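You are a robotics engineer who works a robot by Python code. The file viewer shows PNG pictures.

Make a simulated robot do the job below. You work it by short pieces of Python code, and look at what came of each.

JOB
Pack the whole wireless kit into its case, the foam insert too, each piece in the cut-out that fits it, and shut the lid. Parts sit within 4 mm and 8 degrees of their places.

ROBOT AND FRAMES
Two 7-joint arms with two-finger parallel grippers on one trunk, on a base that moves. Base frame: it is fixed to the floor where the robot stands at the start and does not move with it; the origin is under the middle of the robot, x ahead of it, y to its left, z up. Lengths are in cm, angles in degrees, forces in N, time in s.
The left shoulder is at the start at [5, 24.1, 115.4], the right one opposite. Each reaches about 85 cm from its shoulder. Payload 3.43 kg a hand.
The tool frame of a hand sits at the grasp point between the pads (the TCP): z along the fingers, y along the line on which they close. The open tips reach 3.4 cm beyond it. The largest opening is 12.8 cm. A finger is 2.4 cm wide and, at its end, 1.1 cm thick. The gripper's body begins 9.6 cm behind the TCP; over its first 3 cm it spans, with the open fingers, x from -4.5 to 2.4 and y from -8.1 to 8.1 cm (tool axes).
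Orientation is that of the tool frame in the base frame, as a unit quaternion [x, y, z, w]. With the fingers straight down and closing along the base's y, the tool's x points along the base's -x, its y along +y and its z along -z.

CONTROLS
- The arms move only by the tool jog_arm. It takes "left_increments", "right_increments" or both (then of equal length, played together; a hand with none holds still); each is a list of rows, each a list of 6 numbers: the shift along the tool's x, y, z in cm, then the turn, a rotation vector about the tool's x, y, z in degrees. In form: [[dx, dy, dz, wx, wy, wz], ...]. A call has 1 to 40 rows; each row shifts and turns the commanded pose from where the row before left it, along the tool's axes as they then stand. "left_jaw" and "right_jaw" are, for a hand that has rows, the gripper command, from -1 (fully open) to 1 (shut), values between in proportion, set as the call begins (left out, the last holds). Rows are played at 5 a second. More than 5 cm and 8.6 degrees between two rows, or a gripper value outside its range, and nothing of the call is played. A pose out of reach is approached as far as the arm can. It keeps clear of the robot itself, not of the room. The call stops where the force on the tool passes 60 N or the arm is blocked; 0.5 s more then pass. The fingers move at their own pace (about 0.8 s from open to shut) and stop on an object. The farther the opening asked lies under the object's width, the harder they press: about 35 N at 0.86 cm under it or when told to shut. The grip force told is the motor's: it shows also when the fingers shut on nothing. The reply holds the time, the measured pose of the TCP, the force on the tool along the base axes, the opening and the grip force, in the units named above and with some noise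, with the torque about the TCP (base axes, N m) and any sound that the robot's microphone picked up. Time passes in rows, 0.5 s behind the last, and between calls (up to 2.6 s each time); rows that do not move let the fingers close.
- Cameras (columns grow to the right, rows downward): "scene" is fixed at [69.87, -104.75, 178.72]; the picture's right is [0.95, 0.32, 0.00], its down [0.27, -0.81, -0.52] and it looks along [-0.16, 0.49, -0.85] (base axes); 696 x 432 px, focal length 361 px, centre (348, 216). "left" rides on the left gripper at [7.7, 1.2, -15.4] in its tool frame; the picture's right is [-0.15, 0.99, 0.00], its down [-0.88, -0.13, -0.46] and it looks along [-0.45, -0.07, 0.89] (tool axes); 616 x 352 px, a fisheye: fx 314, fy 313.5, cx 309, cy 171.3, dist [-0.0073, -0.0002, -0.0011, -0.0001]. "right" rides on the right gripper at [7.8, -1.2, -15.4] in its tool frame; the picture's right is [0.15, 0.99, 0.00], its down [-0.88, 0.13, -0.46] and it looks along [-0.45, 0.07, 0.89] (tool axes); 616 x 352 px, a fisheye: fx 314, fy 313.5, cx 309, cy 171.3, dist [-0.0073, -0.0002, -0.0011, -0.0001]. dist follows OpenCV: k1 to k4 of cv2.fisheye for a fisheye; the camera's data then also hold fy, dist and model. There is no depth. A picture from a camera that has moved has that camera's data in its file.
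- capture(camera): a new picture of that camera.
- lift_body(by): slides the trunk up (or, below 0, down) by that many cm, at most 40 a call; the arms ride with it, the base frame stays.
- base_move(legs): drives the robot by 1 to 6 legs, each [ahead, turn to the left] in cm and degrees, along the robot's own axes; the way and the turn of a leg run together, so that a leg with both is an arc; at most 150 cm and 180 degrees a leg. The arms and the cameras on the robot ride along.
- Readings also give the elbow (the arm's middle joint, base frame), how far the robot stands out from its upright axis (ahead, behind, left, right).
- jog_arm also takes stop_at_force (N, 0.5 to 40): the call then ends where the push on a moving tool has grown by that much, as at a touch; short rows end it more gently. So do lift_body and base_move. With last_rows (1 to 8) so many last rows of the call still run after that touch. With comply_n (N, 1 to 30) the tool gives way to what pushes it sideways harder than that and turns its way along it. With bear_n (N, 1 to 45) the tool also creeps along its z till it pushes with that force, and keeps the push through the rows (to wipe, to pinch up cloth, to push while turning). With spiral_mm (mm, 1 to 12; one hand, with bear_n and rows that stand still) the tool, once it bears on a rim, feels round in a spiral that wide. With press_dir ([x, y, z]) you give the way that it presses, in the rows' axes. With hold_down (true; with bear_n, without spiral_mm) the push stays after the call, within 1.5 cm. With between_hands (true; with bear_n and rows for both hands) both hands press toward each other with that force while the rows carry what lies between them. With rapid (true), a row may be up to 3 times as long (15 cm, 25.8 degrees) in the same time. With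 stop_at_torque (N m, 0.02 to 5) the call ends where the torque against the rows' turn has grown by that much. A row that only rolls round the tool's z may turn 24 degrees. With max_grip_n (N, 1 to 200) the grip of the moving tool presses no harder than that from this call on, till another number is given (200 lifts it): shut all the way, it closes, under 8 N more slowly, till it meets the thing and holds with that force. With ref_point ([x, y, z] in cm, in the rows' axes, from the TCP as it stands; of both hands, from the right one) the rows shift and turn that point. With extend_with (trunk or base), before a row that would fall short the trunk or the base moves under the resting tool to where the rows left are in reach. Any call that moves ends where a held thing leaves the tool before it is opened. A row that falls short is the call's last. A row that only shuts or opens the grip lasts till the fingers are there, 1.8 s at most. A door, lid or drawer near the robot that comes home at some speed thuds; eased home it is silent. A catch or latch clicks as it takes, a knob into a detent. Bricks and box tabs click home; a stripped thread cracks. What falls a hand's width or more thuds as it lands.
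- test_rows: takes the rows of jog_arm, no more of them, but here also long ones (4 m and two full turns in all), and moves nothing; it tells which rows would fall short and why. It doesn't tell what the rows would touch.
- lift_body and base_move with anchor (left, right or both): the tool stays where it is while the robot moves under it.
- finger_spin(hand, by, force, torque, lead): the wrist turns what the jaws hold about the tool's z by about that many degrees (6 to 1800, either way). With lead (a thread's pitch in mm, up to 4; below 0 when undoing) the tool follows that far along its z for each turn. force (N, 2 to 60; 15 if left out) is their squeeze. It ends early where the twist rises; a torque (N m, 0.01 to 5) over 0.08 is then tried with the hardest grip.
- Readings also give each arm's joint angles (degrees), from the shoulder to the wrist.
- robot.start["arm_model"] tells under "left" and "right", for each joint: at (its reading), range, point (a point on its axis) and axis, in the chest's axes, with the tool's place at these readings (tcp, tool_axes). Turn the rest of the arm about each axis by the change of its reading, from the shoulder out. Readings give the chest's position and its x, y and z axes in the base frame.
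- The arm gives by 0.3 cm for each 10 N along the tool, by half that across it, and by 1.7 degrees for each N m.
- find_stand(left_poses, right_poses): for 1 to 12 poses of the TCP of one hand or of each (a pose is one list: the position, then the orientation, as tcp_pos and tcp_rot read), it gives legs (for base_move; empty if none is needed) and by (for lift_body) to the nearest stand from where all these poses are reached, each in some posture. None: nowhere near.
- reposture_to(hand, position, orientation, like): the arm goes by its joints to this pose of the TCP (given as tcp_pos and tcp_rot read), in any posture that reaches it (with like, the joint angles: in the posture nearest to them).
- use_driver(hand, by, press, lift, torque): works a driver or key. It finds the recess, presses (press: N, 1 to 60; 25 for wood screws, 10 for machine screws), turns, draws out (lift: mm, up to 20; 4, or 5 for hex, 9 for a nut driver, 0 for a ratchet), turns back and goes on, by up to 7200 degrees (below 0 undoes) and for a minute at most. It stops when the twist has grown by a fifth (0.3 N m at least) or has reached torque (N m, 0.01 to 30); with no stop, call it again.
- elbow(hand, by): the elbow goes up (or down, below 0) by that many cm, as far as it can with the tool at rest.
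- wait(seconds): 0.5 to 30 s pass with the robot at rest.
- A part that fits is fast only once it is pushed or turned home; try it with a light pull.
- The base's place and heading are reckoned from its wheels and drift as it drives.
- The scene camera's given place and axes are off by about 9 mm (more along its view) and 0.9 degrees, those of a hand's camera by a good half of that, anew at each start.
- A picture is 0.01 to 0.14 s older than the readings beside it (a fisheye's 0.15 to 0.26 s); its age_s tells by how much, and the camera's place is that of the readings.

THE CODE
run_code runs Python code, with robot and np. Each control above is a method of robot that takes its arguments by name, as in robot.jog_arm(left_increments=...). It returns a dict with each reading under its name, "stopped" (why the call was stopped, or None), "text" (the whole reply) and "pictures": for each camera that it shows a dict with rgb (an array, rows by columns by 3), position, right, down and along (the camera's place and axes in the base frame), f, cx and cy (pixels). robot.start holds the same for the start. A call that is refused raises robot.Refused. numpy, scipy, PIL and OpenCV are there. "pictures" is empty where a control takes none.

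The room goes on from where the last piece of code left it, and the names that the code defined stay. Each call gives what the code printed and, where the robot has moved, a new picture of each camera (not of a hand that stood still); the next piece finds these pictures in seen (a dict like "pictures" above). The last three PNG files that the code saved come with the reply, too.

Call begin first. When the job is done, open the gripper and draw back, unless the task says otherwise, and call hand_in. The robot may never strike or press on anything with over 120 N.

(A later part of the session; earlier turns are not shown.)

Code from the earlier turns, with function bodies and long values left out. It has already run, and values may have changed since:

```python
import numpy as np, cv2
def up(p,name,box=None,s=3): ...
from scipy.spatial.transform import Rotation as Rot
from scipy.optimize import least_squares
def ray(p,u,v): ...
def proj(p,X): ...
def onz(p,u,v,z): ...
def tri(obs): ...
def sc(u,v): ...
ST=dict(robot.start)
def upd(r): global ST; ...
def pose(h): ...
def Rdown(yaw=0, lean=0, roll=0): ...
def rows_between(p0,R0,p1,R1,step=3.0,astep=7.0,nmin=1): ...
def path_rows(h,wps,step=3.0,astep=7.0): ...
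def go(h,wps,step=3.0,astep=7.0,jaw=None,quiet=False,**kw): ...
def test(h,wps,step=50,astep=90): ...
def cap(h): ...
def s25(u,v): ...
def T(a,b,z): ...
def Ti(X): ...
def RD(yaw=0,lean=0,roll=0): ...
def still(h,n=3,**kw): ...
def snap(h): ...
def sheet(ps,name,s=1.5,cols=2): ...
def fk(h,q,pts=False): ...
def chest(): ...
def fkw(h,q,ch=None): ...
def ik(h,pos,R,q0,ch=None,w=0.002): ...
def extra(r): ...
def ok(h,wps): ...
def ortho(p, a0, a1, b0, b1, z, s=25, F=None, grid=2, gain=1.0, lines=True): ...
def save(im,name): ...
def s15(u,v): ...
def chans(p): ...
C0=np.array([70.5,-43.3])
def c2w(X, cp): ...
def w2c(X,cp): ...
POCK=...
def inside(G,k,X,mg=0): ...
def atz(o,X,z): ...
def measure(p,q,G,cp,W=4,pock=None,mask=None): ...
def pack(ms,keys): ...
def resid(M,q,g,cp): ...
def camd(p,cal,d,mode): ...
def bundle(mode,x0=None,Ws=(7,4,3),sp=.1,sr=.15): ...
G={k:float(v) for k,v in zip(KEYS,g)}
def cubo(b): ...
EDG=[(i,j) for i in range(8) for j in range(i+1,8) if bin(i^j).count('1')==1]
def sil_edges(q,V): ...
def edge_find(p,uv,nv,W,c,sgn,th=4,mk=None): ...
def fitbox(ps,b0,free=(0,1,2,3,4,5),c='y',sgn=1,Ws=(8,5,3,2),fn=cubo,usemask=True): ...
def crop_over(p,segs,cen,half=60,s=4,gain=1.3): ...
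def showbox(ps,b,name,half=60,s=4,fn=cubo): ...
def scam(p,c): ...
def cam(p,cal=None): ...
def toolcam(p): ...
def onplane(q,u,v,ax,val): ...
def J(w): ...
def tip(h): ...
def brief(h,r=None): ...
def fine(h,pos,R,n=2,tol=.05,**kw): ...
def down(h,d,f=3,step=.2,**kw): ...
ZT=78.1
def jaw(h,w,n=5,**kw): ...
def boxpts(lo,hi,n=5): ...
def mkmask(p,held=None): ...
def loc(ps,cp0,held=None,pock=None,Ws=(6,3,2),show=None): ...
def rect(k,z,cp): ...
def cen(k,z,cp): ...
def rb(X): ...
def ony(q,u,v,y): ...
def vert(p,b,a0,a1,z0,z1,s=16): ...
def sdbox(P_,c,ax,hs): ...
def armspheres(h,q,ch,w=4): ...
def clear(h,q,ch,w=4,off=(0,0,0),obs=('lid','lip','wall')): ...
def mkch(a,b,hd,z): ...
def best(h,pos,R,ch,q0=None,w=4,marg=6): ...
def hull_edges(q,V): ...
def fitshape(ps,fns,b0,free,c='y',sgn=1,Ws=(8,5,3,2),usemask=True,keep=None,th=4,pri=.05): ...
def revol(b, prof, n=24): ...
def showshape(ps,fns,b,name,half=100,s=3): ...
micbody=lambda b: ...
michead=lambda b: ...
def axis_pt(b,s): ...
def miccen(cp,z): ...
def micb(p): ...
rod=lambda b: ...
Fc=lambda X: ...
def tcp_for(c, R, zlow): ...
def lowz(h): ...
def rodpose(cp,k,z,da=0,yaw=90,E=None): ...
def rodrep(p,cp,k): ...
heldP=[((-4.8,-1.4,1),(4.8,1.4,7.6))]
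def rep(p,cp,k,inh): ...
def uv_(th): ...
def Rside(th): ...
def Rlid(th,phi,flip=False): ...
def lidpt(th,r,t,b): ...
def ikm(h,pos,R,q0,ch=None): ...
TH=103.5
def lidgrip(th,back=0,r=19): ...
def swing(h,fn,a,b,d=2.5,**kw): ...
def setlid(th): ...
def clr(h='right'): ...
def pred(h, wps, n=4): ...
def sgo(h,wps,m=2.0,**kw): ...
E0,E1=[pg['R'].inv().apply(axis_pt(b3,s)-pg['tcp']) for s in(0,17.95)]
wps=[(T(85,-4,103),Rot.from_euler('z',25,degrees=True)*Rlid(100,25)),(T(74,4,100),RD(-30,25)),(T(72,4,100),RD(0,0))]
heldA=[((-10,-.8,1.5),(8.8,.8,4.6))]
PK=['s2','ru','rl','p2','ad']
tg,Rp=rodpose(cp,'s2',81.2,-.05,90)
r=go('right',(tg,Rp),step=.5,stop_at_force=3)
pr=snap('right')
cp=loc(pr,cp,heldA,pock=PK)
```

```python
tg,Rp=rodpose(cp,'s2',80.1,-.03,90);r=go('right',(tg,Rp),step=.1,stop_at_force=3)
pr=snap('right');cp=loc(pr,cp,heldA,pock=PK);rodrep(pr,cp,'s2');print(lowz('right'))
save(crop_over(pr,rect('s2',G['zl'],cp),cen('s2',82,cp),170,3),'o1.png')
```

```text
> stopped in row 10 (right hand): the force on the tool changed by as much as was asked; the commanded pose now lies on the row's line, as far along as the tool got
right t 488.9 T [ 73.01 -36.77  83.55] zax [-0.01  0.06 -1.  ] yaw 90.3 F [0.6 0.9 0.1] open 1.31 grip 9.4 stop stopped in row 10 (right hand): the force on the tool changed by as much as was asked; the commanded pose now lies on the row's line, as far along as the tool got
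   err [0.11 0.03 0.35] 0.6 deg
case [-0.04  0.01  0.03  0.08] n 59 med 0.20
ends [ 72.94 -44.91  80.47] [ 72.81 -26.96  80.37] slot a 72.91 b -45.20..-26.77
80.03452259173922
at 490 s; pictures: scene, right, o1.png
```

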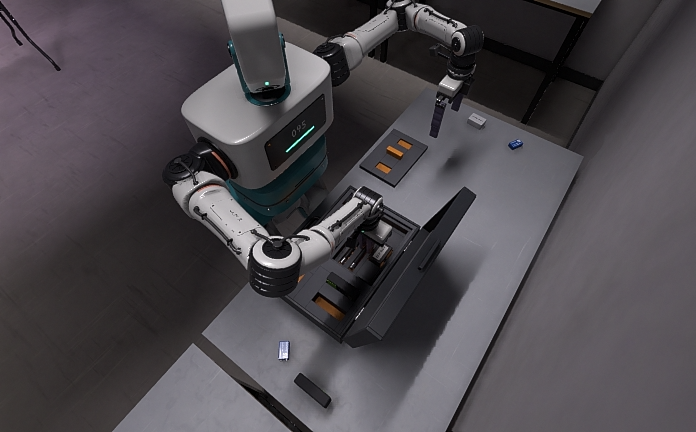

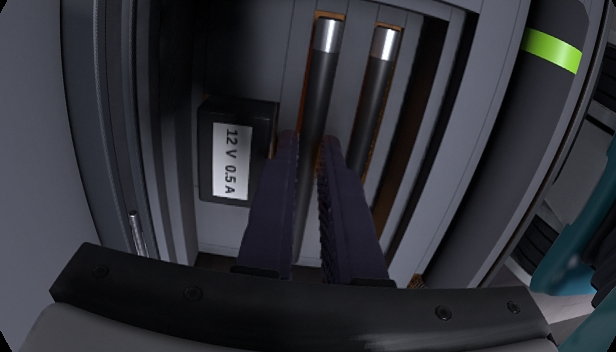

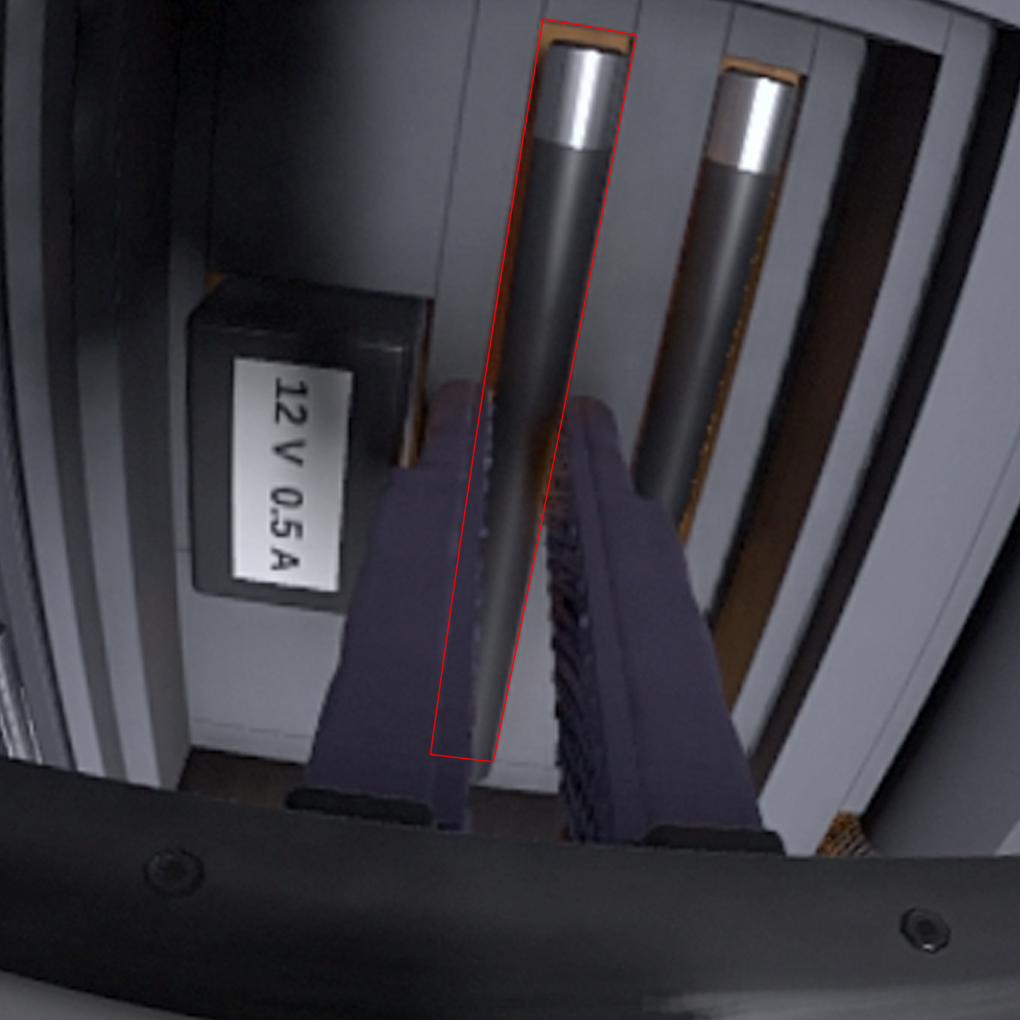

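```python
p,R=pose('right');go('right',(p+T(0,-.13,.03),R))
pr=snap('right');a=crop_over(pr,[],cen('s2',80,cp)+T(0,-8,0),45,6)
jaw('right',1.85,6)
p,R=pose('right');go('right',(p+[0,0,2.5],R),step=.5);go('right',(p+[0,0,10],R),step=2)
LL=[]
sgo('right',(T(73,-38,94),RD(90)),jaw=-1);LL.append(snap('right'))
sgo('right',(T(76,-35,94),RD(0)));LL.append(snap('right'))
cp=loc(LL,cp,pock=['ru','rl','p2','ad'])
Fc=lambda X:c2w(X,cp)
save(np.vstack([ortho(p,65,83,-49,-23,80.08,40,F=Fc,grid=1,gain=1.4,lines=False) for p in LL]),'o1.png');save(a,'o2.png')
```

```text
right t 490.6 T [ 72.87 -37.08  83.55] zax [-0.01  0.06 -1.  ] yaw 90.3 F [-0.8  0.4  0.3] open 1.31 grip 10.3 stop None
   err [-0.05 -0.15  0.01] 0.0 deg
  > left_mean force: [0.07, -0.03, -0.08]
  > right_mean force: [-0.07, -0.09, 0.09]
right t 493.1 T [ 72.88 -37.11  83.56] zax [-0.01  0.06 -1.  ] yaw 90.3 F [ 0.2 -0.4  0.2] open 1.82 grip 0.0 stop None
right t 494.5 T [ 72.7  -37.03  86.09] zax [-0.    0.07 -1.  ] yaw 90.3 F [ 0.1 -0.2  0.4] open 1.82 grip 0.1 stop None
   err [-0.15  0.13  0.03] 0.2 deg
right t 495.8 T [ 73.08 -37.21  93.51] zax [-0.    0.07 -1.  ] yaw 90.3 F [-0.  -0.6  0.1] open 1.82 grip 0.0 stop None
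   err [ 0.16 -0.15 -0.05] 0.2 deg
  predicted [7.4 7.5 7.5 7.6]
right t 496.7 T [ 73.04 -37.92  93.94] zax [-0.01 -0.   -1.  ] yaw 89.9 F [-0.2  0.   0.8] open 12.81 grip 0.0 stop None
   err [ 0.07  0.06 -0.06] 0.3 deg
  clearance 3.8 at 37 elbow [ 70. -67. 125.] [110.7, 15.2, -106.1, 109.6, 106.2, -74.1, -1.6]
  predicted [3.5 4.3 5.8 7.3]
right t 500.7 T [ 75.83 -34.98  94.17] zax [ 0.01  0.   -1.  ] yaw -0.4 F [ 0.4 -0.2  0.5] open 12.81 grip 0.0 stop None
   err [-0.16  0.07  0.17] 0.6 deg
  clearance 7.6 at 23 elbow [ 69. -62. 129.] [117.3, 6.6, -114.6, 100.1, 115.0, -66.5, 81.7]
case [ 0.04 -0.01  0.1   0.01] n 255 med 0.24
at 502 s; pictures: scene, right, o1.png, o2.png
```

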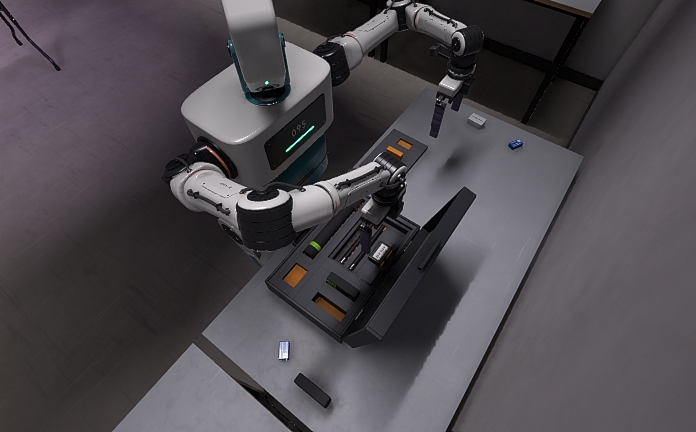

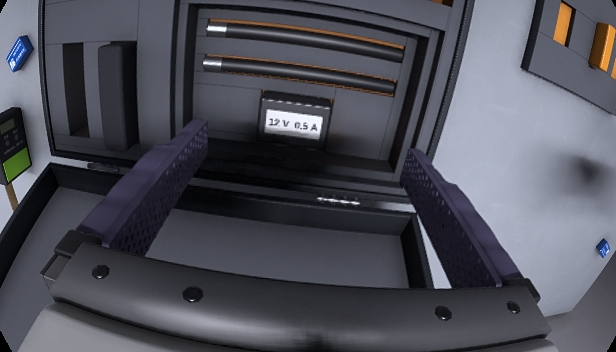

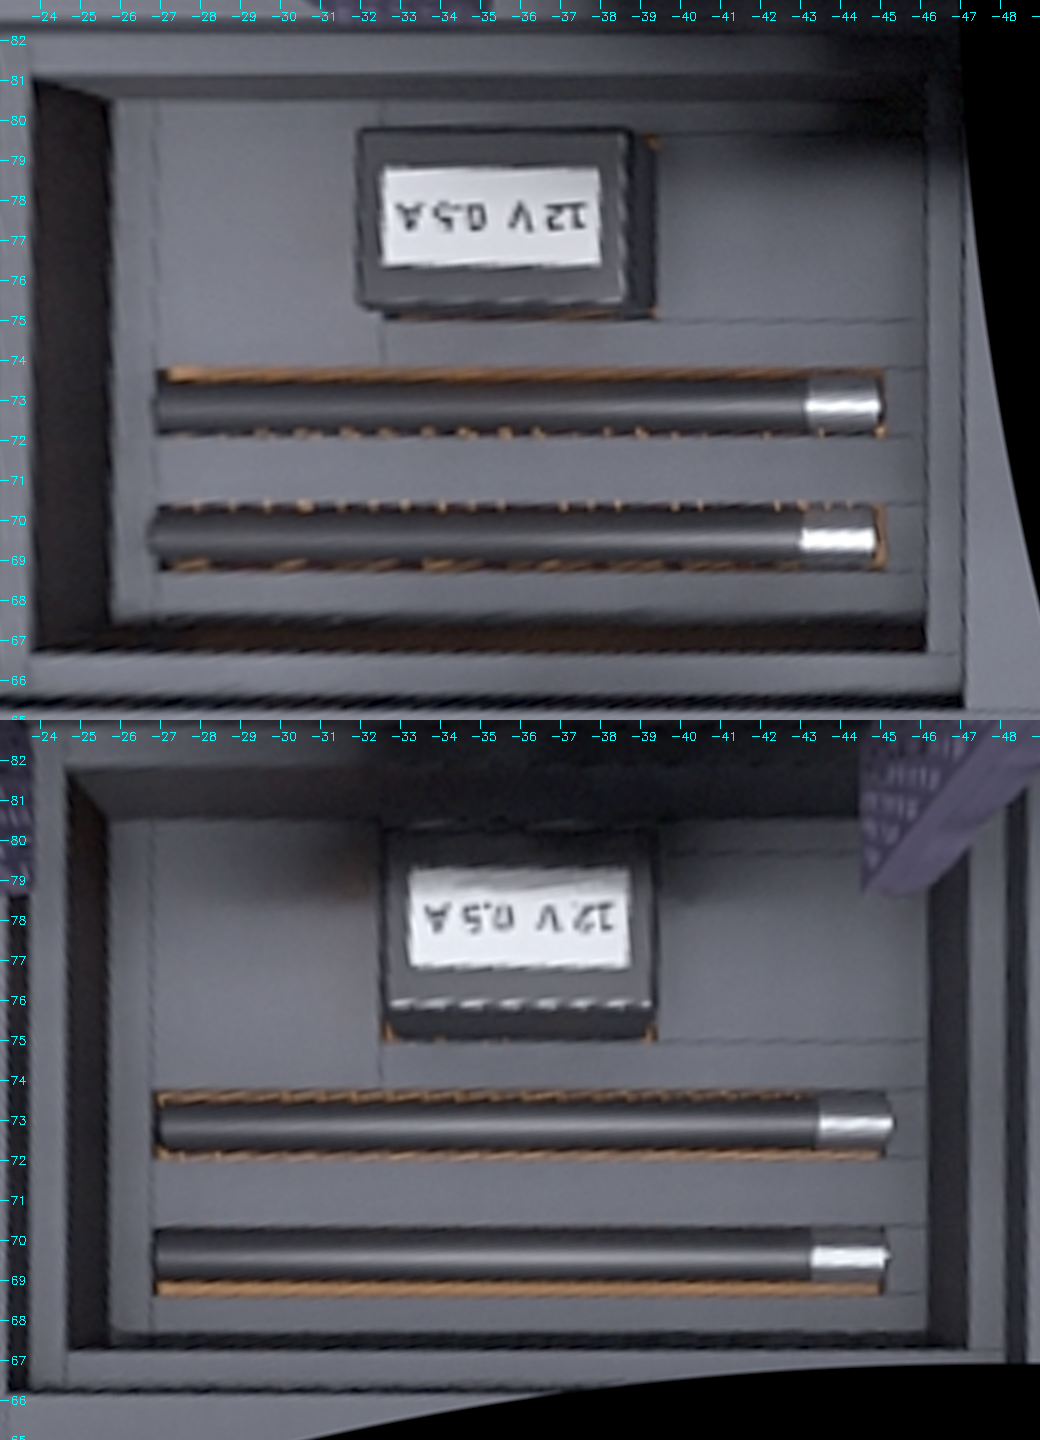

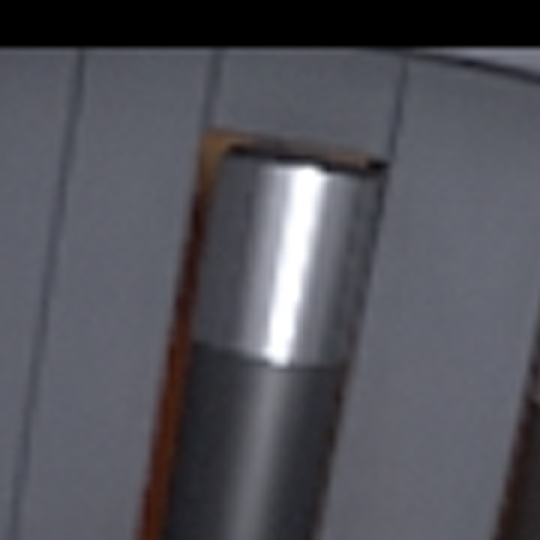

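```python
sgo('right',[(T(73,-60,97),RD(0)),(T(78,-75,96),RD(0)),(T(84.3,-76.1,93),RD(0))],jaw=J(6.5))
p1=snap('right');b1=fitshape([p1],[cubo],[84.3,-76.1,0,9.21,2.5,6.25,ZT],[0,1,2],Ws=(10,6,3,2))
if np.linalg.norm(b1[:2]-[84.3,-76.1])<.8:
    tg=T(*b1[:2],ZT+4.15+3.4);sgo('right',(tg,RD(b1[2])),step=1,stop_at_force=4);fine('right',tg,RD(b1[2]),1)
p2=snap('right');b2=fitshape([p2],[cubo],b1,[0,1,2],Ws=(4,3,2))
showbox([p1,p2],b2,'o2.png',110,3)
```

```text
predicted [ 8.5  9.3 10.1 11.   9.7  8.8  7.6  7.6  6.4  5.4  4.7  4.5]
right t 505.9 T [ 84.28 -76.07  92.99] zax [-0.01 -0.   -1.  ] yaw -0.1 F [-0.4  0.5  0.3] open 7.1 grip 0.1 stop None
   err [-0.    0.04 -0.01] 0.4 deg
  clearance 6.3 at 32 elbow [ 57. -87. 121.] [116.2, 60.8, -123.6, 91.2, 102.4, -80.0, 24.8]
fit [ 84.27 -76.02   0.3    9.21   2.5    6.25  78.1 ] n 56 med 0.4
  predicted [6.  5.9 5.8 5.7]
right t 510.2 T [ 84.44 -76.22  85.52] zax [ 0.  0. -1.] yaw 0.4 F [-0.  -0.5  1. ] open 6.53 grip 0.0 stop None
   err [ 0.1  -0.24 -0.13] 0.2 deg
  clearance 5.8 at 32 elbow [ 58. -86. 119.] [105.1, 60.8, -121.8, 90.3, 97.7, -71.5, 25.0]
right t 510.7 T [ 84.2  -75.87  85.75] zax [ 0.  0. -1.] yaw 0.4 F [-0.9  0.5  0. ] open 6.53 grip 0.1 stop None
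   err [-0.07  0.15  0.1 ] 0.26 deg
fit [ 84.34 -76.07   0.33   9.21   2.5    6.25  78.1 ] n 64 med 0.48
at 512 s; pictures: scene, right, o2.png
```

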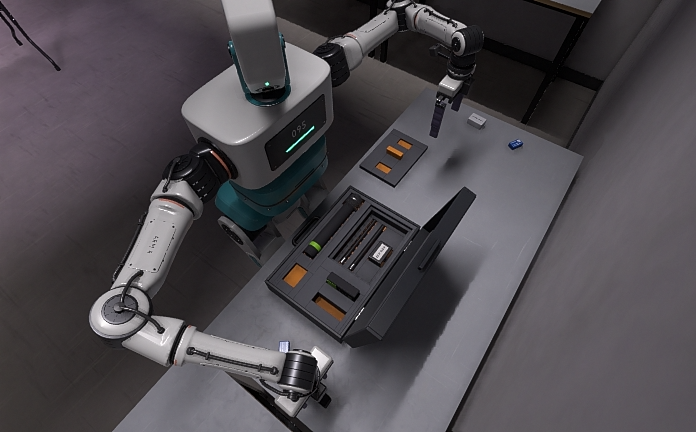

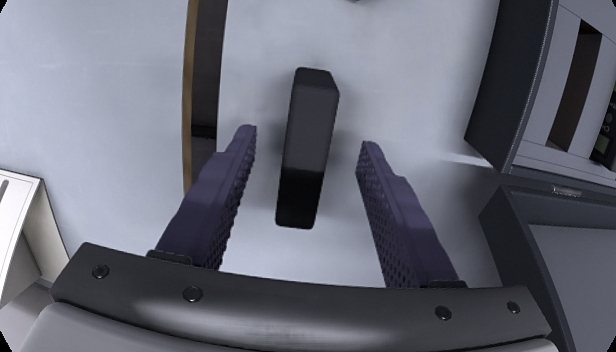

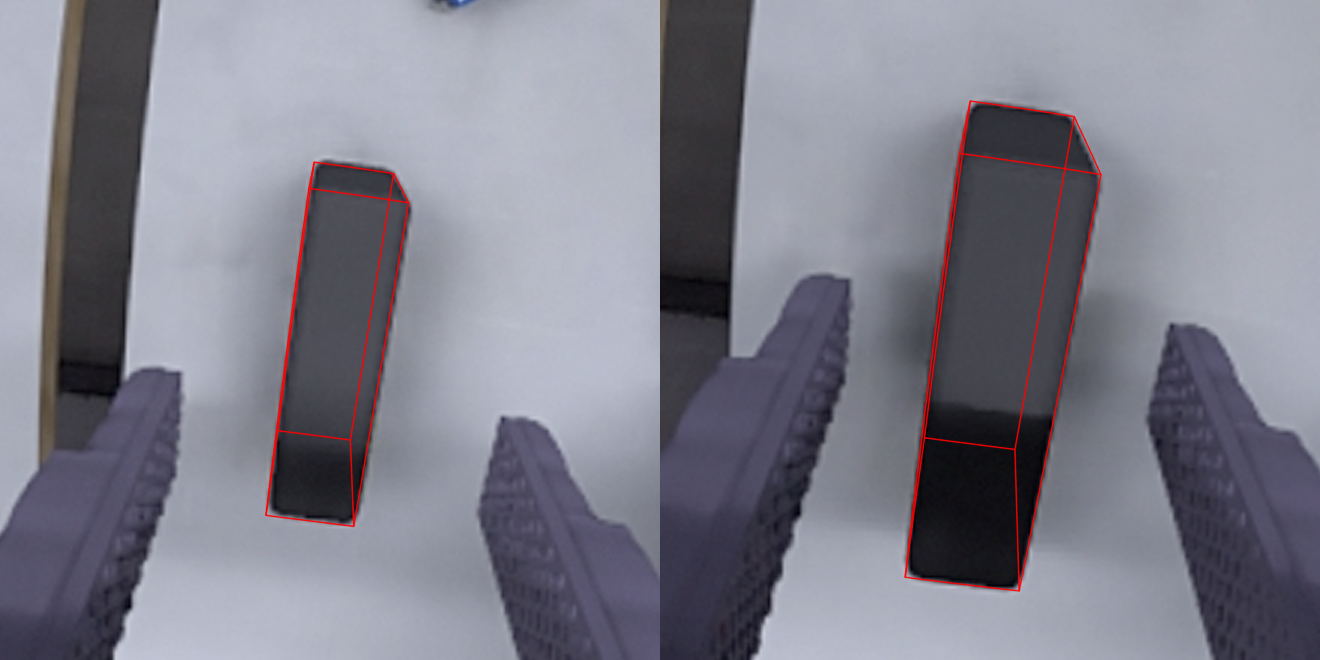

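```python
p,R=pose('right');go('right',(p+T(0,-.12,0),R),quiet=True)
jaw('right',0,8,max_grip_n=15)
pg=snap('right');b3=fitshape([pg],[cubo],b2,[0,1,2],Ws=(4,3,2))
inh=pg['R'].inv().apply(T(b3[0],b3[1],ZT-.03)-pg['tcp']);print(inh);inh[1]=0
Rp=RD(cp[2]);tg=cen('p2',G['zt']+3.5,cp)-Rp.apply(inh)
sgo('right',[(pg['tcp']+[0,0,3],pg['R']),(T(76,-75,95.5),Rp),(tg,Rp)])
PK=['ru','rl','p2','ad']
pr=snap('right');cp=loc(pr,cp,heldP,pock=PK);rep(pr,cp,'p2',inh)
tg=cen('p2',G['zt']+.6,cp)-Rp.apply(inh);fine('right',tg,Rp,2)
pr=snap('right');cp=loc(pr,cp,heldP,pock=PK);rep(pr,cp,'p2',inh)
V=pr['tcp']+pr['R'].apply(inh+np.array([[i*4.62,j*1.26,-k*6.3] for i in(-1,1) for j in(-1,1) for k in(0,1)]))
save(crop_over(pr,rect('p2',G['zt'],cp)+[(V[i],V[j]) for i,j in EDG],cen('p2',86,cp),120,4),'o1.png')
```

```text
> left_mean force: [-0.05, 0.03, 0.12]
  > right_mean force: [-0.03, 0.15, -0.01]
right t 516.1 T [ 84.2  -76.04  85.72] zax [ 0.  0. -1.] yaw 0.4 F [ 0.8 -0.8 -0.4] open 2.54 grip 12.4 stop None
fit [ 84.36 -76.03   0.6    9.21   2.5    6.25  78.1 ] n 38 med 0.29
[-0.15 -0.01  7.65]
  predicted [ 5.8  5.8  5.9  5.9  6.7  8.   9.6 11.5  9.7  8.5  8.1  8.2]
right t 519.8 T [ 75.33 -58.07  95.21] zax [-0.   -0.01 -1.  ] yaw -0.3 F [ 0.4 -0.2 -0.2] open 2.54 grip 12.8 stop None
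   err [-0.01  0.    0.13] 0.6 deg
  clearance 8.3 at 23 elbow [ 60. -83. 124.] [117.8, 51.1, -115.1, 120.3, 103.4, -79.5, 63.5]
case [ 0.07  0.09 -0.02 -0.05] n 113 med 0.09
offset [ 0.01 -0.18  7.51] yaw -0.31 z axis [-0.   -0.01 -1.  ]
right t 522.0 T [ 75.34 -57.98  92.1 ] zax [ 0.    0.01 -1.  ] yaw 0.4 F [-0.1 -0.3 -0.5] open 2.54 grip 12.8 stop None
   err [ 0.01 -0.   -0.01] 0.58 deg
case [ 0.06  0.13  0.18 -0.05] n 109 med 0.09
offset [-0.01 -0.02  4.4 ] yaw 0.19 z axis [ 0.    0.01 -1.  ]
at 523 s; pictures: scene, right, o1.png
```

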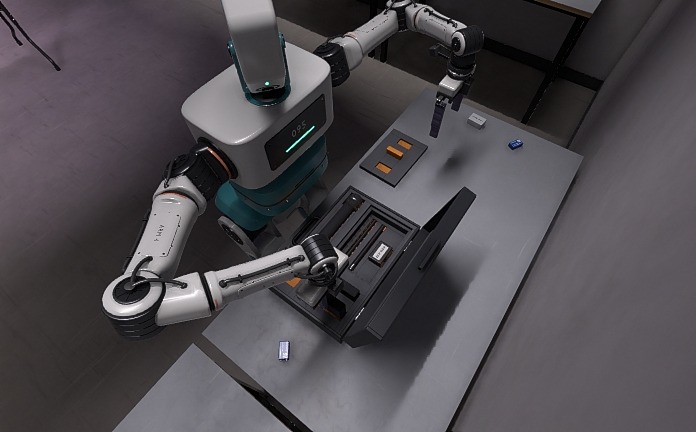

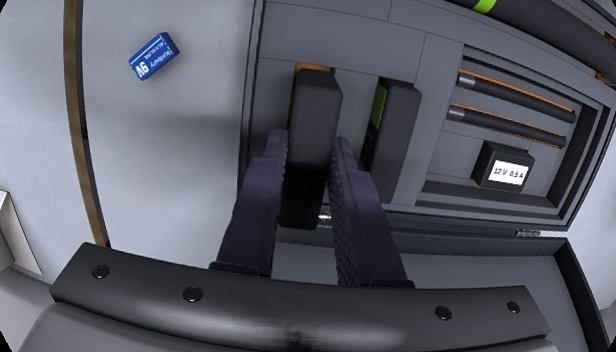

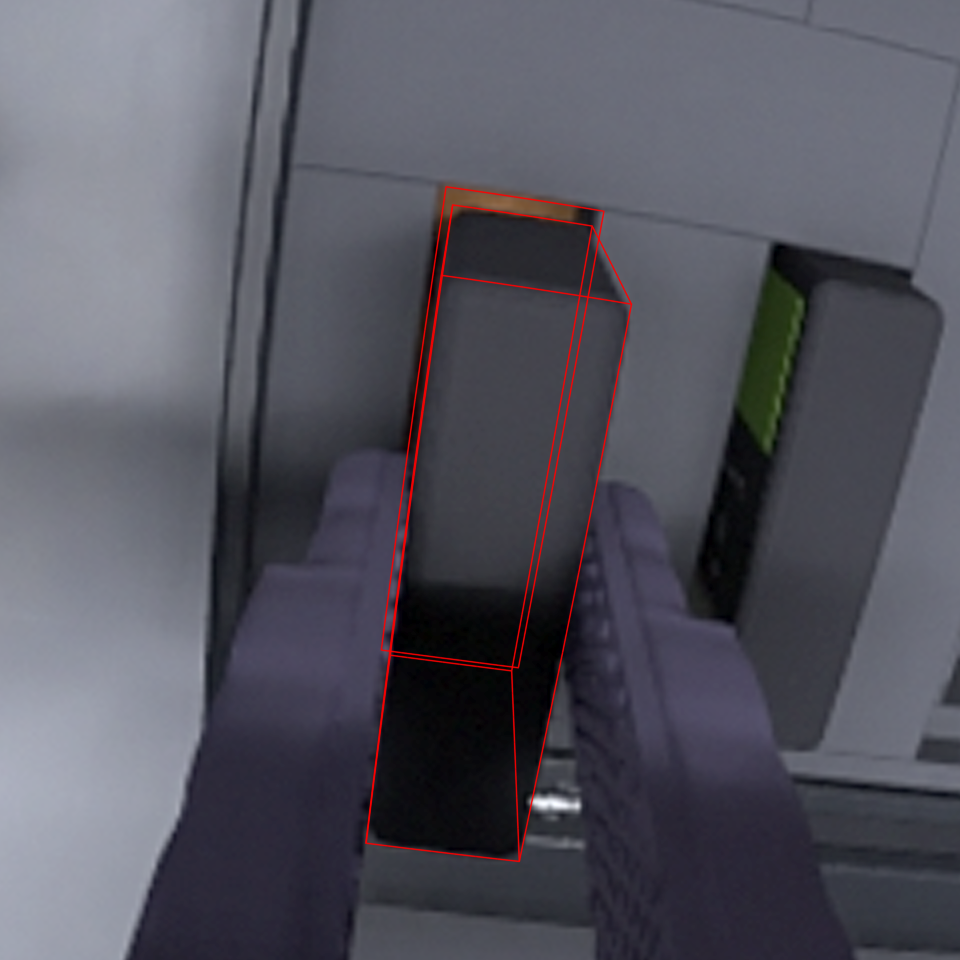

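```python
r=down('right',4.8,4,.2)
pr=snap('right');cp=loc(pr,cp,heldP,pock=['ru','rl','ad']);rep(pr,cp,'p2',inh)
zb=w2c(pr['tcp']+pr['R'].apply(inh),cp)[2]
if zb<G['p2_z']+.5:
    jaw('right',3.8,5);p,R=pose('right');go('right',(p+[0,0,8],R),step=2)
    sgo('right',(T(73,-56,97),RD(0)),jaw=-1)
    pr=snap('right');cp=loc(pr,cp,pock=['ru','rl','ad'])
    segs=[]
    for k in('p1','p2'):
        c=Ti(cen(k,G['p1_z'],cp));V=cubo([c[0],c[1],cp[2],9.2,2.52,6.3,c[2]]);segs+=[(V[i],V[j]) for i,j in EDG if i&1 and j&1]
    save(crop_over(pr,segs,T(75,-55,85),80,5),'o1.png')
```

```text
> stopped in row 23 (right hand): the force on the tool changed by as much as was asked; the commanded pose now lies on the row's line, as far along as the tool got
right t 528.2 T [ 75.21 -57.92  87.88] zax [ 0.    0.01 -1.  ] yaw 0.4 F [-1.  -0.9  0.5] open 2.54 grip 12.5 stop stopped in row 23 (right hand): the force on the tool changed by as much as was asked; the commanded pose now lies on the row's line, as far along as the tool got
   err [-0.12  0.11  0.57] 0.1 deg
case [-0.02  0.27  0.19  0.01] n 82 med 0.08
offset [-0.08 -0.08  0.11] yaw 0.17 z axis [ 0.    0.01 -1.  ]
  > left_mean force: [-0.15, -0.07, -0.03]
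  > right_mean force: [-0.05, -0.01, 0.14]
right t 530.7 T [ 75.21 -57.92  87.88] zax [ 0.    0.01 -1.  ] yaw 0.4 F [ 0.4 -0.4 -0.8] open 3.82 grip 0.1 stop None
right t 532.0 T [ 75.33 -57.87  95.94] zax [ 0.    0.01 -1.  ] yaw 0.4 F [ 0.8  0.1 -0.5] open 3.82 grip 0.1 stop None
   err [0.13 0.01 0.06] 0.2 deg
  predicted [ 9.1  9.7 10.3 11. ]
right t 533.3 T [ 73.2  -56.15  96.85] zax [ 0.  0. -1.] yaw -0.2 F [0.2 0.2 0.1] open 12.82 grip 0.1 stop None
   err [ 0.15 -0.2  -0.15] 0.3 deg
  clearance 10.8 at 23 elbow [ 60. -83. 125.] [119.1, 50.4, -112.2, 124.4, 105.6, -80.6, 68.5]
case [0.09 0.16 0.08 0.01] n 94 med 0.07
at 534 s; pictures: scene, right, o1.png
```

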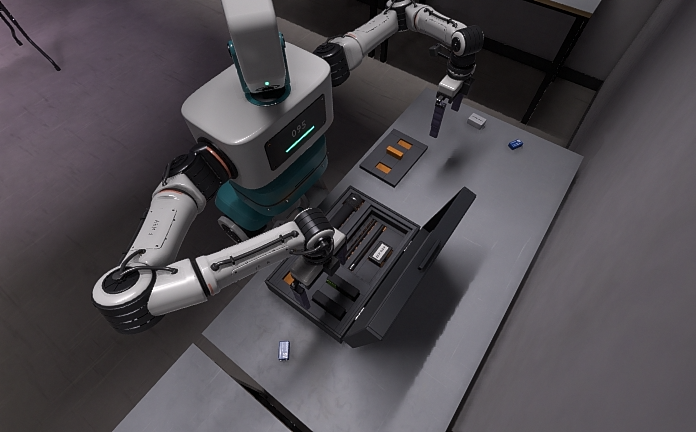

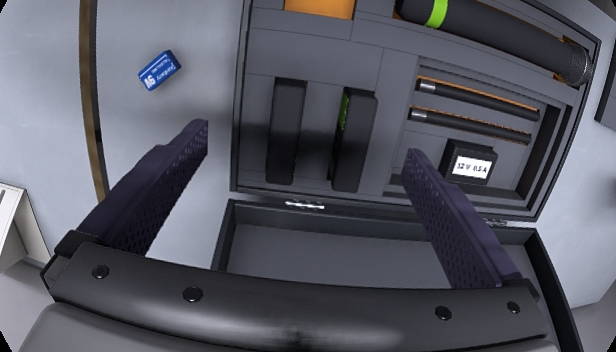

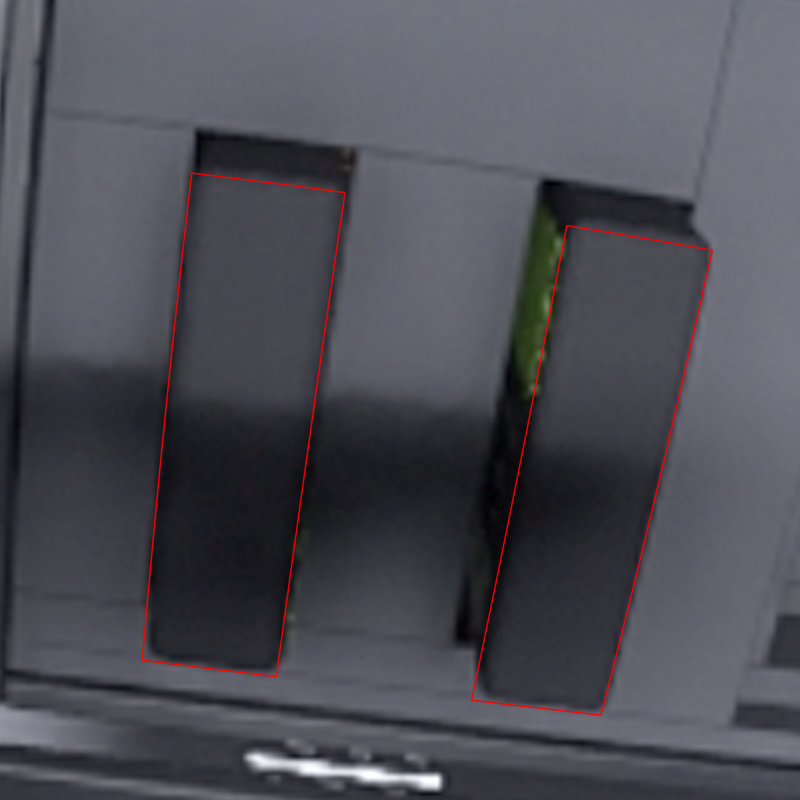

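```python
sgo('right',(T(72,-76,96),RD(0)))
PI=[]
for pos,R in [(T(63,0,95),RD(0,0)),(T(66,1,95),RD(0,-10)),(T(61,4,94),RD(-80,0)),(T(62,-3,94),RD(60,0))]:
    if ok('left',(pos,R)):
        go('left',(pos,R));PI.append(snap('left'))
sheet(PI,'o1.png')
save(np.vstack([ortho(p,50,70,-15,15,79.9,36,gain=1.3,grid=1,lines=False) for p in PI[:2]]),'o2.png')
```

```text
predicted [11.  11.5 11.9 13.3]
right t 536.2 T [ 71.79 -75.98  95.98] zax [-0.01 -0.   -1.  ] yaw 0.4 F [-0.1 -0.6  0.7] open 12.82 grip 0.1 stop None
   err [-0.19  0.08 -0.02] 0.5 deg
  clearance 13.6 at 41 elbow [ 46. -91. 117.] [122.3, 84.2, -115.1, 119.4, 96.3, -95.0, 33.6]
left t 537.5 T [63.14 -0.1  95.15] zax [ 0.01  0.01 -1.  ] yaw 0.1 F [ 0.  -0.7  0.1] open 12.79 grip 0.0 stop None
   err [ 0.11 -0.14  0.15] 0.5 deg
left t 539.3 T [65.84  1.03 94.81] zax [-0.17 -0.01 -0.98] yaw 0.1 F [-0.3  0.   0.4] open 12.79 grip 0.1 stop None
   err [-0.15  0.07 -0.19] 0.4 deg
left t 543.4 T [60.88  3.98 94.  ] zax [ 0. -0. -1.] yaw -80.4 F [ 0.  -0.7  0. ] open 12.79 grip 0.2 stop None
   err [-0.12  0.02  0.  ] 0.4 deg
TEST: left hand would fall short: row 6, 7, 8 (row 6: joint 4 at its end (1 is at the shoulder); short by 0.7 cm and 12.0 degrees; the last pose is in reach with the trunk moved by -5.0 cm; with extend_with the robot looks for a place from which the rows are in reach)
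at 544 s; pictures: scene, right, left, o1.png, o2.png
```

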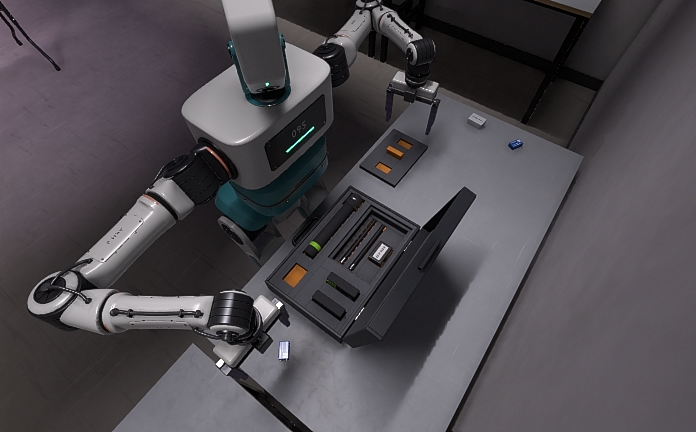

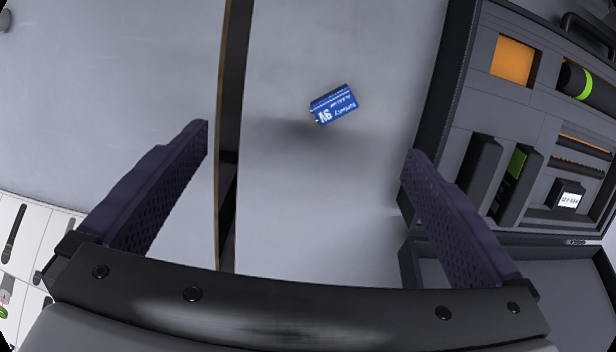

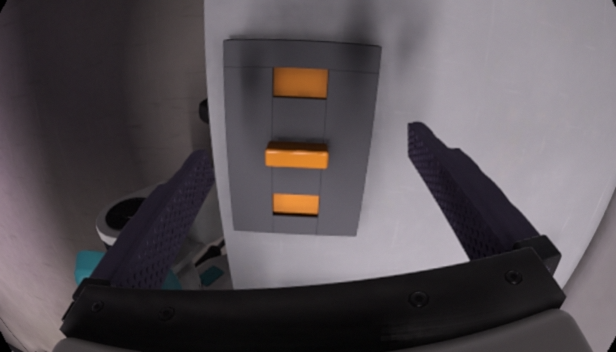

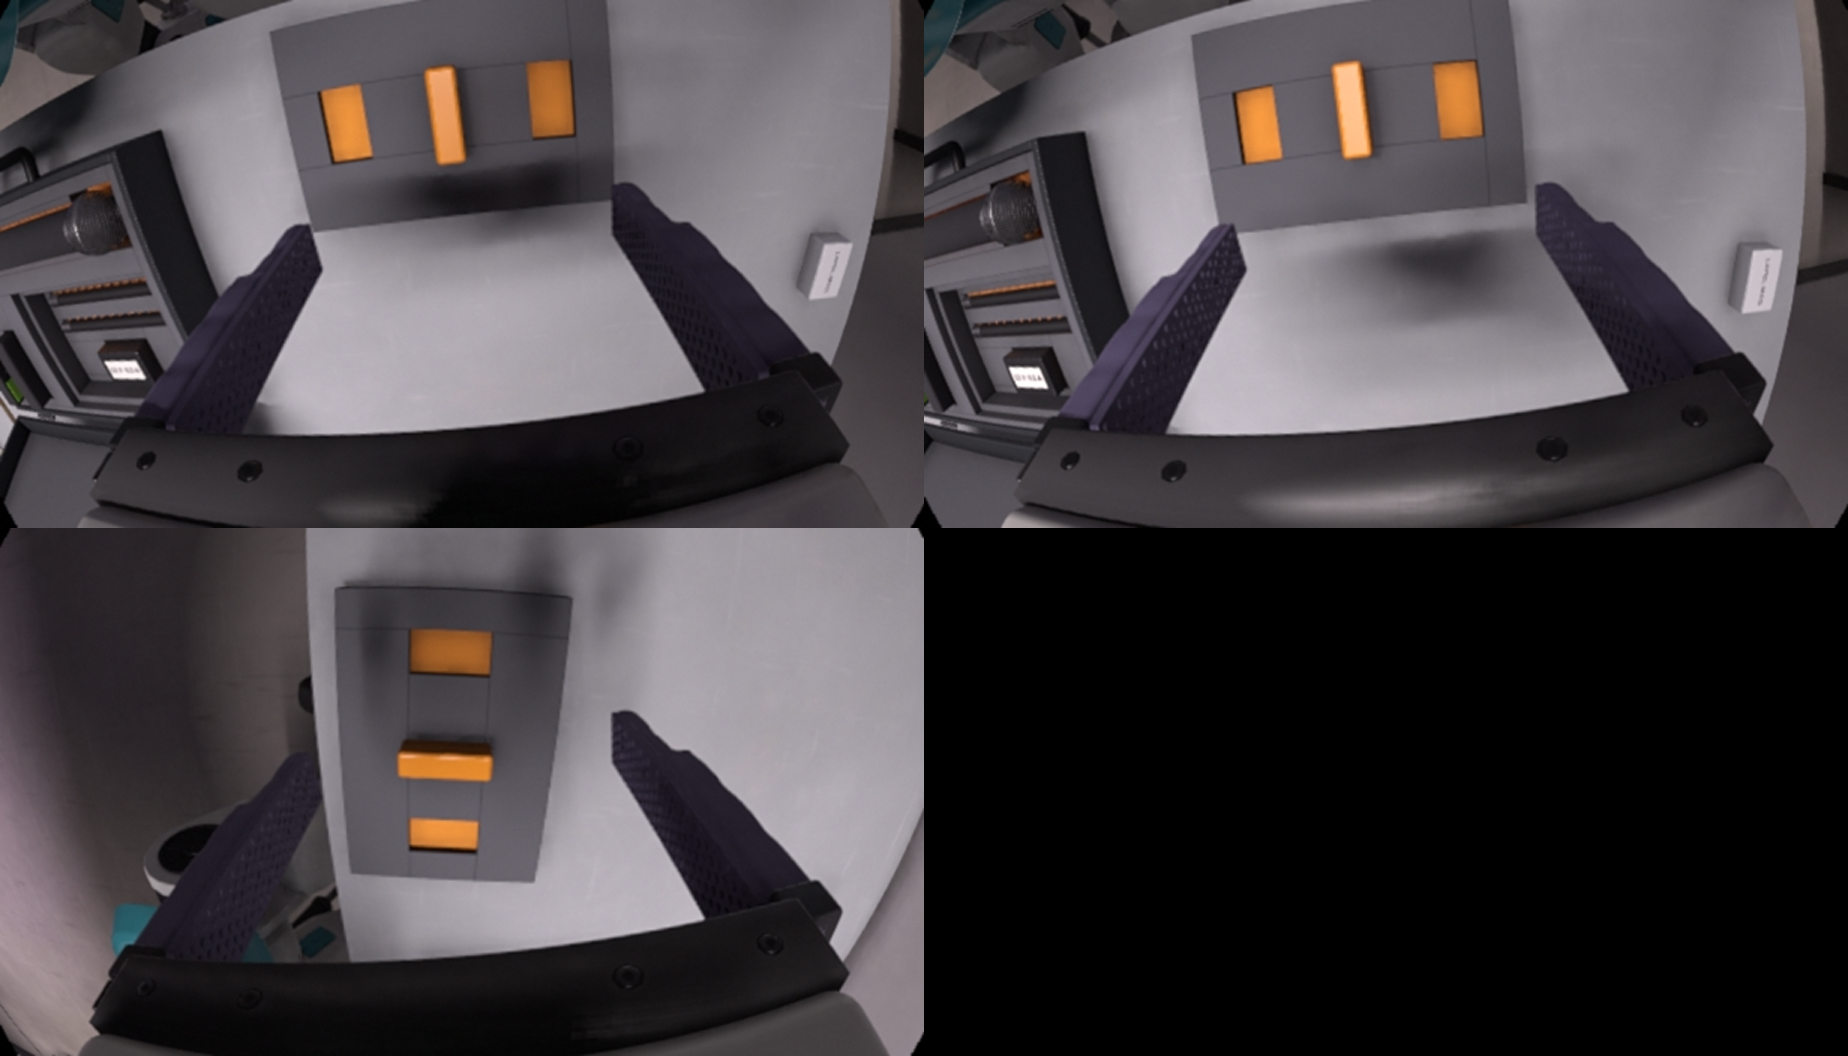

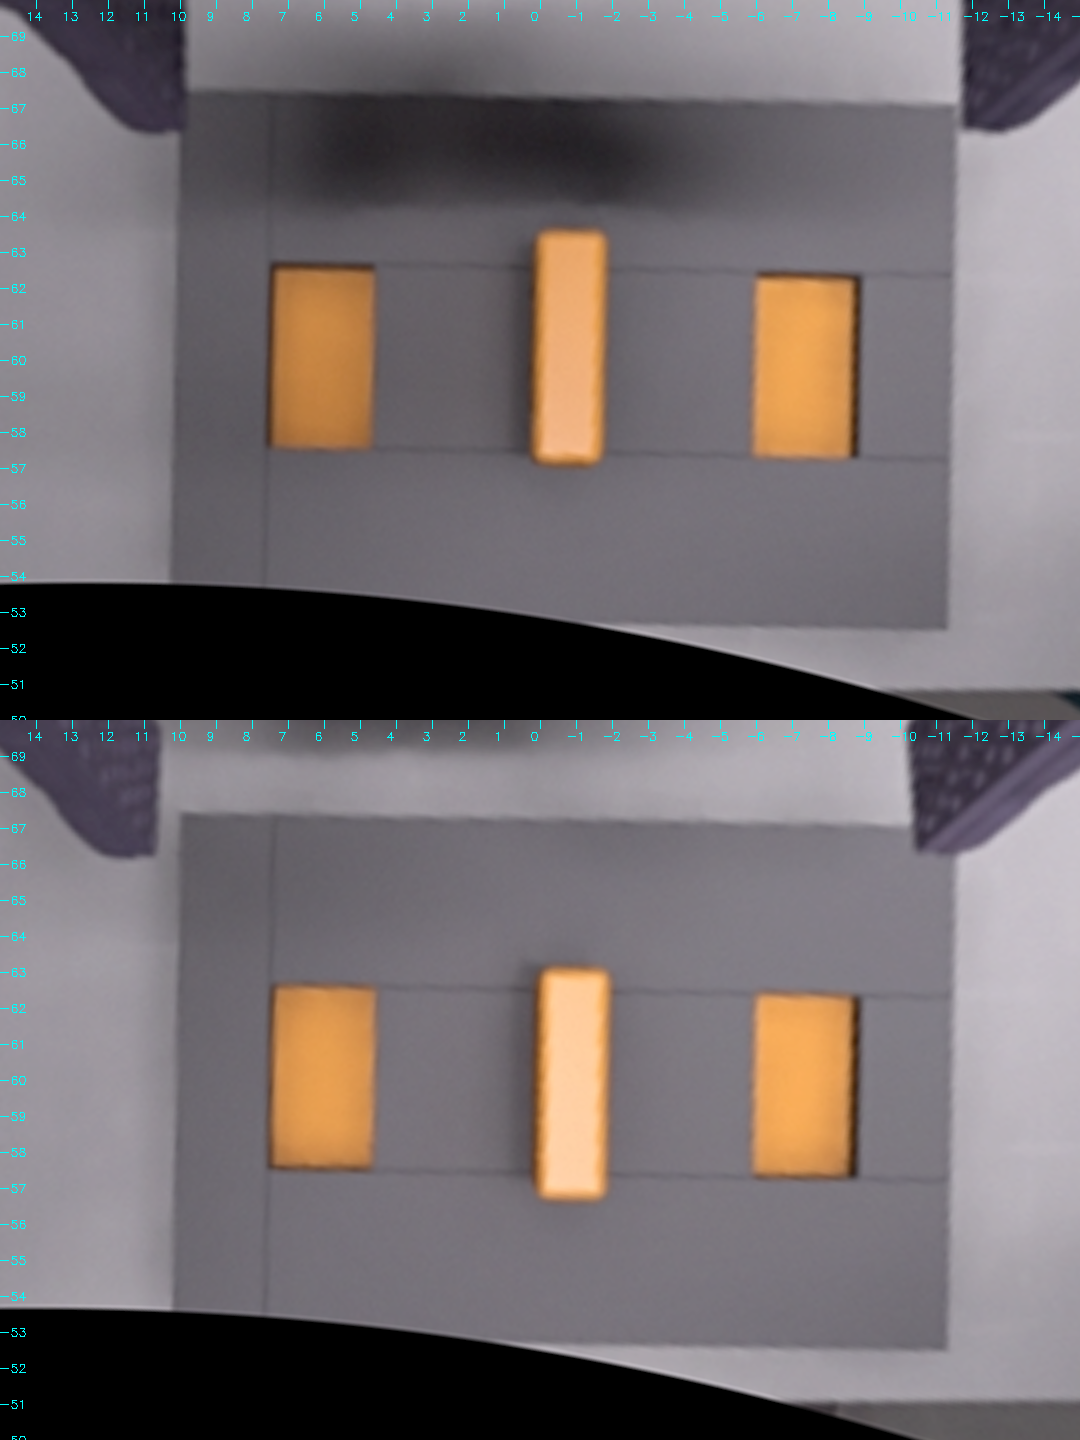

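```python
bI=fitshape(PI,[cubo],[60,-.65,-1,14.7,21.7,1.6,ZT],range(6),Ws=(5,3,2),th=2)
bT=fitshape(PI,[cubo],[60,-.65,-1,5.8,1.7,2.4,ZT+bI[5]],range(6),Ws=(5,3,2),c='o',sgn=-1)
IC=np.array([(G['ru_a0']+G['ru_a1'])/2,(G['ru_b0']+G['ru_b1'])/2])
def cpfrom(b):
    c,s=np.cos(np.radians(b[2])),np.sin(np.radians(b[2]));d=IC-C0
    return np.array([b[0]-C0[0]-(c*d[0]-s*d[1]),b[1]-C0[1]-(s*d[0]+c*d[1]),b[2],b[6]-G['zs']])
cpI=cpfrom(bI)
G.update(zi=G['zs']+bI[5]);
for k,s in(('i1',1),('i2',-1)):
    G.update({k+'_a0':IC[0]-2.6,k+'_a1':IC[0]+2.6,k+'_b0':IC[1]+s*6.7-1.5,k+'_b1':IC[1]+s*6.7+1.5,k+'_z':G['zi']-.7});POCK[k]=('zi',k+'_z')
KEYS=list(G);fr=[KEYS.index(k) for k in KEYS if k[0]=='i' or k=='zi']
for W in(5,3,2):
    gv=np.array([G[k] for k in KEYS]);Ms=[(cam(p),pack(measure(p,cam(p),G,cpI,W,['i1','i2'],mkmask(p)),KEYS)) for p in PI]
    def f(x):
        g=gv.copy();g[fr]=x;return np.concatenate([resid(M,q,g,cpI) for q,M in Ms]+[(x-gv[fr])*.3])
    s=least_squares(f,gv[fr],loss='soft_l1',f_scale=.4)
    for i,v in zip(fr,s.x):G[KEYS[i]]=float(v)
print(np.median(np.abs(s.fun)),IC,{KEYS[i]:round(G[KEYS[i]],2) for i in fr})
V=cubo(bI);V2=cubo(bT)
save(np.hstack([crop_over(p,[(V[i],V[j]) for i,j in EDG]+[(V2[i],V2[j]) for i,j in EDG]+rect('i1',G['zi'],cpI)+rect('i2',G['zi'],cpI),V.mean(0),130,3) for p in PI[1:]]),'o1.png')
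```

```text
fit [59.98 -0.68 -1.02 14.85 21.95  1.35 78.1 ] n 207 med 0.18
fit [59.98 -0.76 -0.94  5.98  1.71  2.21 79.45] n 98 med 0.27
0.14387161402648344 [ 73.93 -35.98] {'zi': 83.99, 'i1_a0': 71.34, 'i1_a1': 76.52, 'i1_b0': -30.6, 'i1_b1': -27.67, 'i1_z': 83.49, 'i2_a0': 71.31, 'i2_a1': 76.53, 'i2_b0': -44.36, 'i2_b1': -41.41, 'i2_z': 83.37}
at 544 s; pictures: o1.png
```

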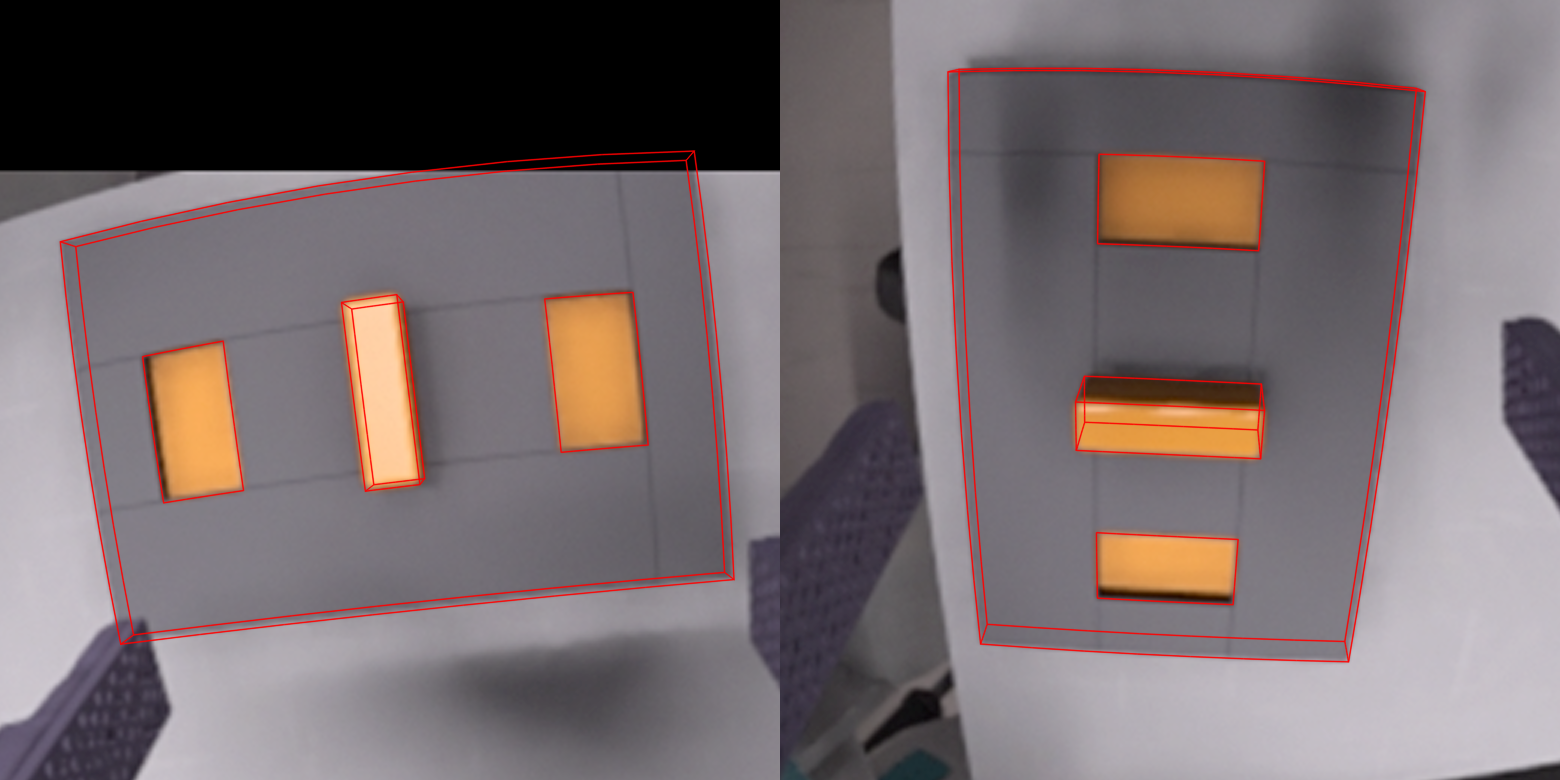

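```python
Rg=RD(-1.0);tg=T(59.98,-.72,79.45+.3+3.4)
wps=[(T(62,1,93),RD(-30)),(tg+[0,0,5],Rg)]
if ok('left',wps+[(tg,Rg)]):
    go('left',wps,jaw=J(4.5),max_grip_n=25)
    p1=snap('left');c1=loc(p1,cpI,pock=['i1','i2']);print(cpI)
    if np.linalg.norm(c1[:2]-cpI[:2])<.5:
        go('left',(tg+[0,0,.3],Rg),step=.7,stop_at_force=3);fine('left',tg,Rg,2)
        p2=snap('left');c2=loc(p2,cpI,pock=['i1','i2']);print(ST['left_joint angles'])
```

```text
TEST: left hand would fall short: row 4, 5, 6 (row 4: joint 4 at its end (1 is at the shoulder); short by 0.8 cm and 4.0 degrees; the last pose is in reach with the trunk moved by 5.0 cm; with extend_with the robot looks for a place from which the rows are in reach)
at 544 s; pictures: scene
```

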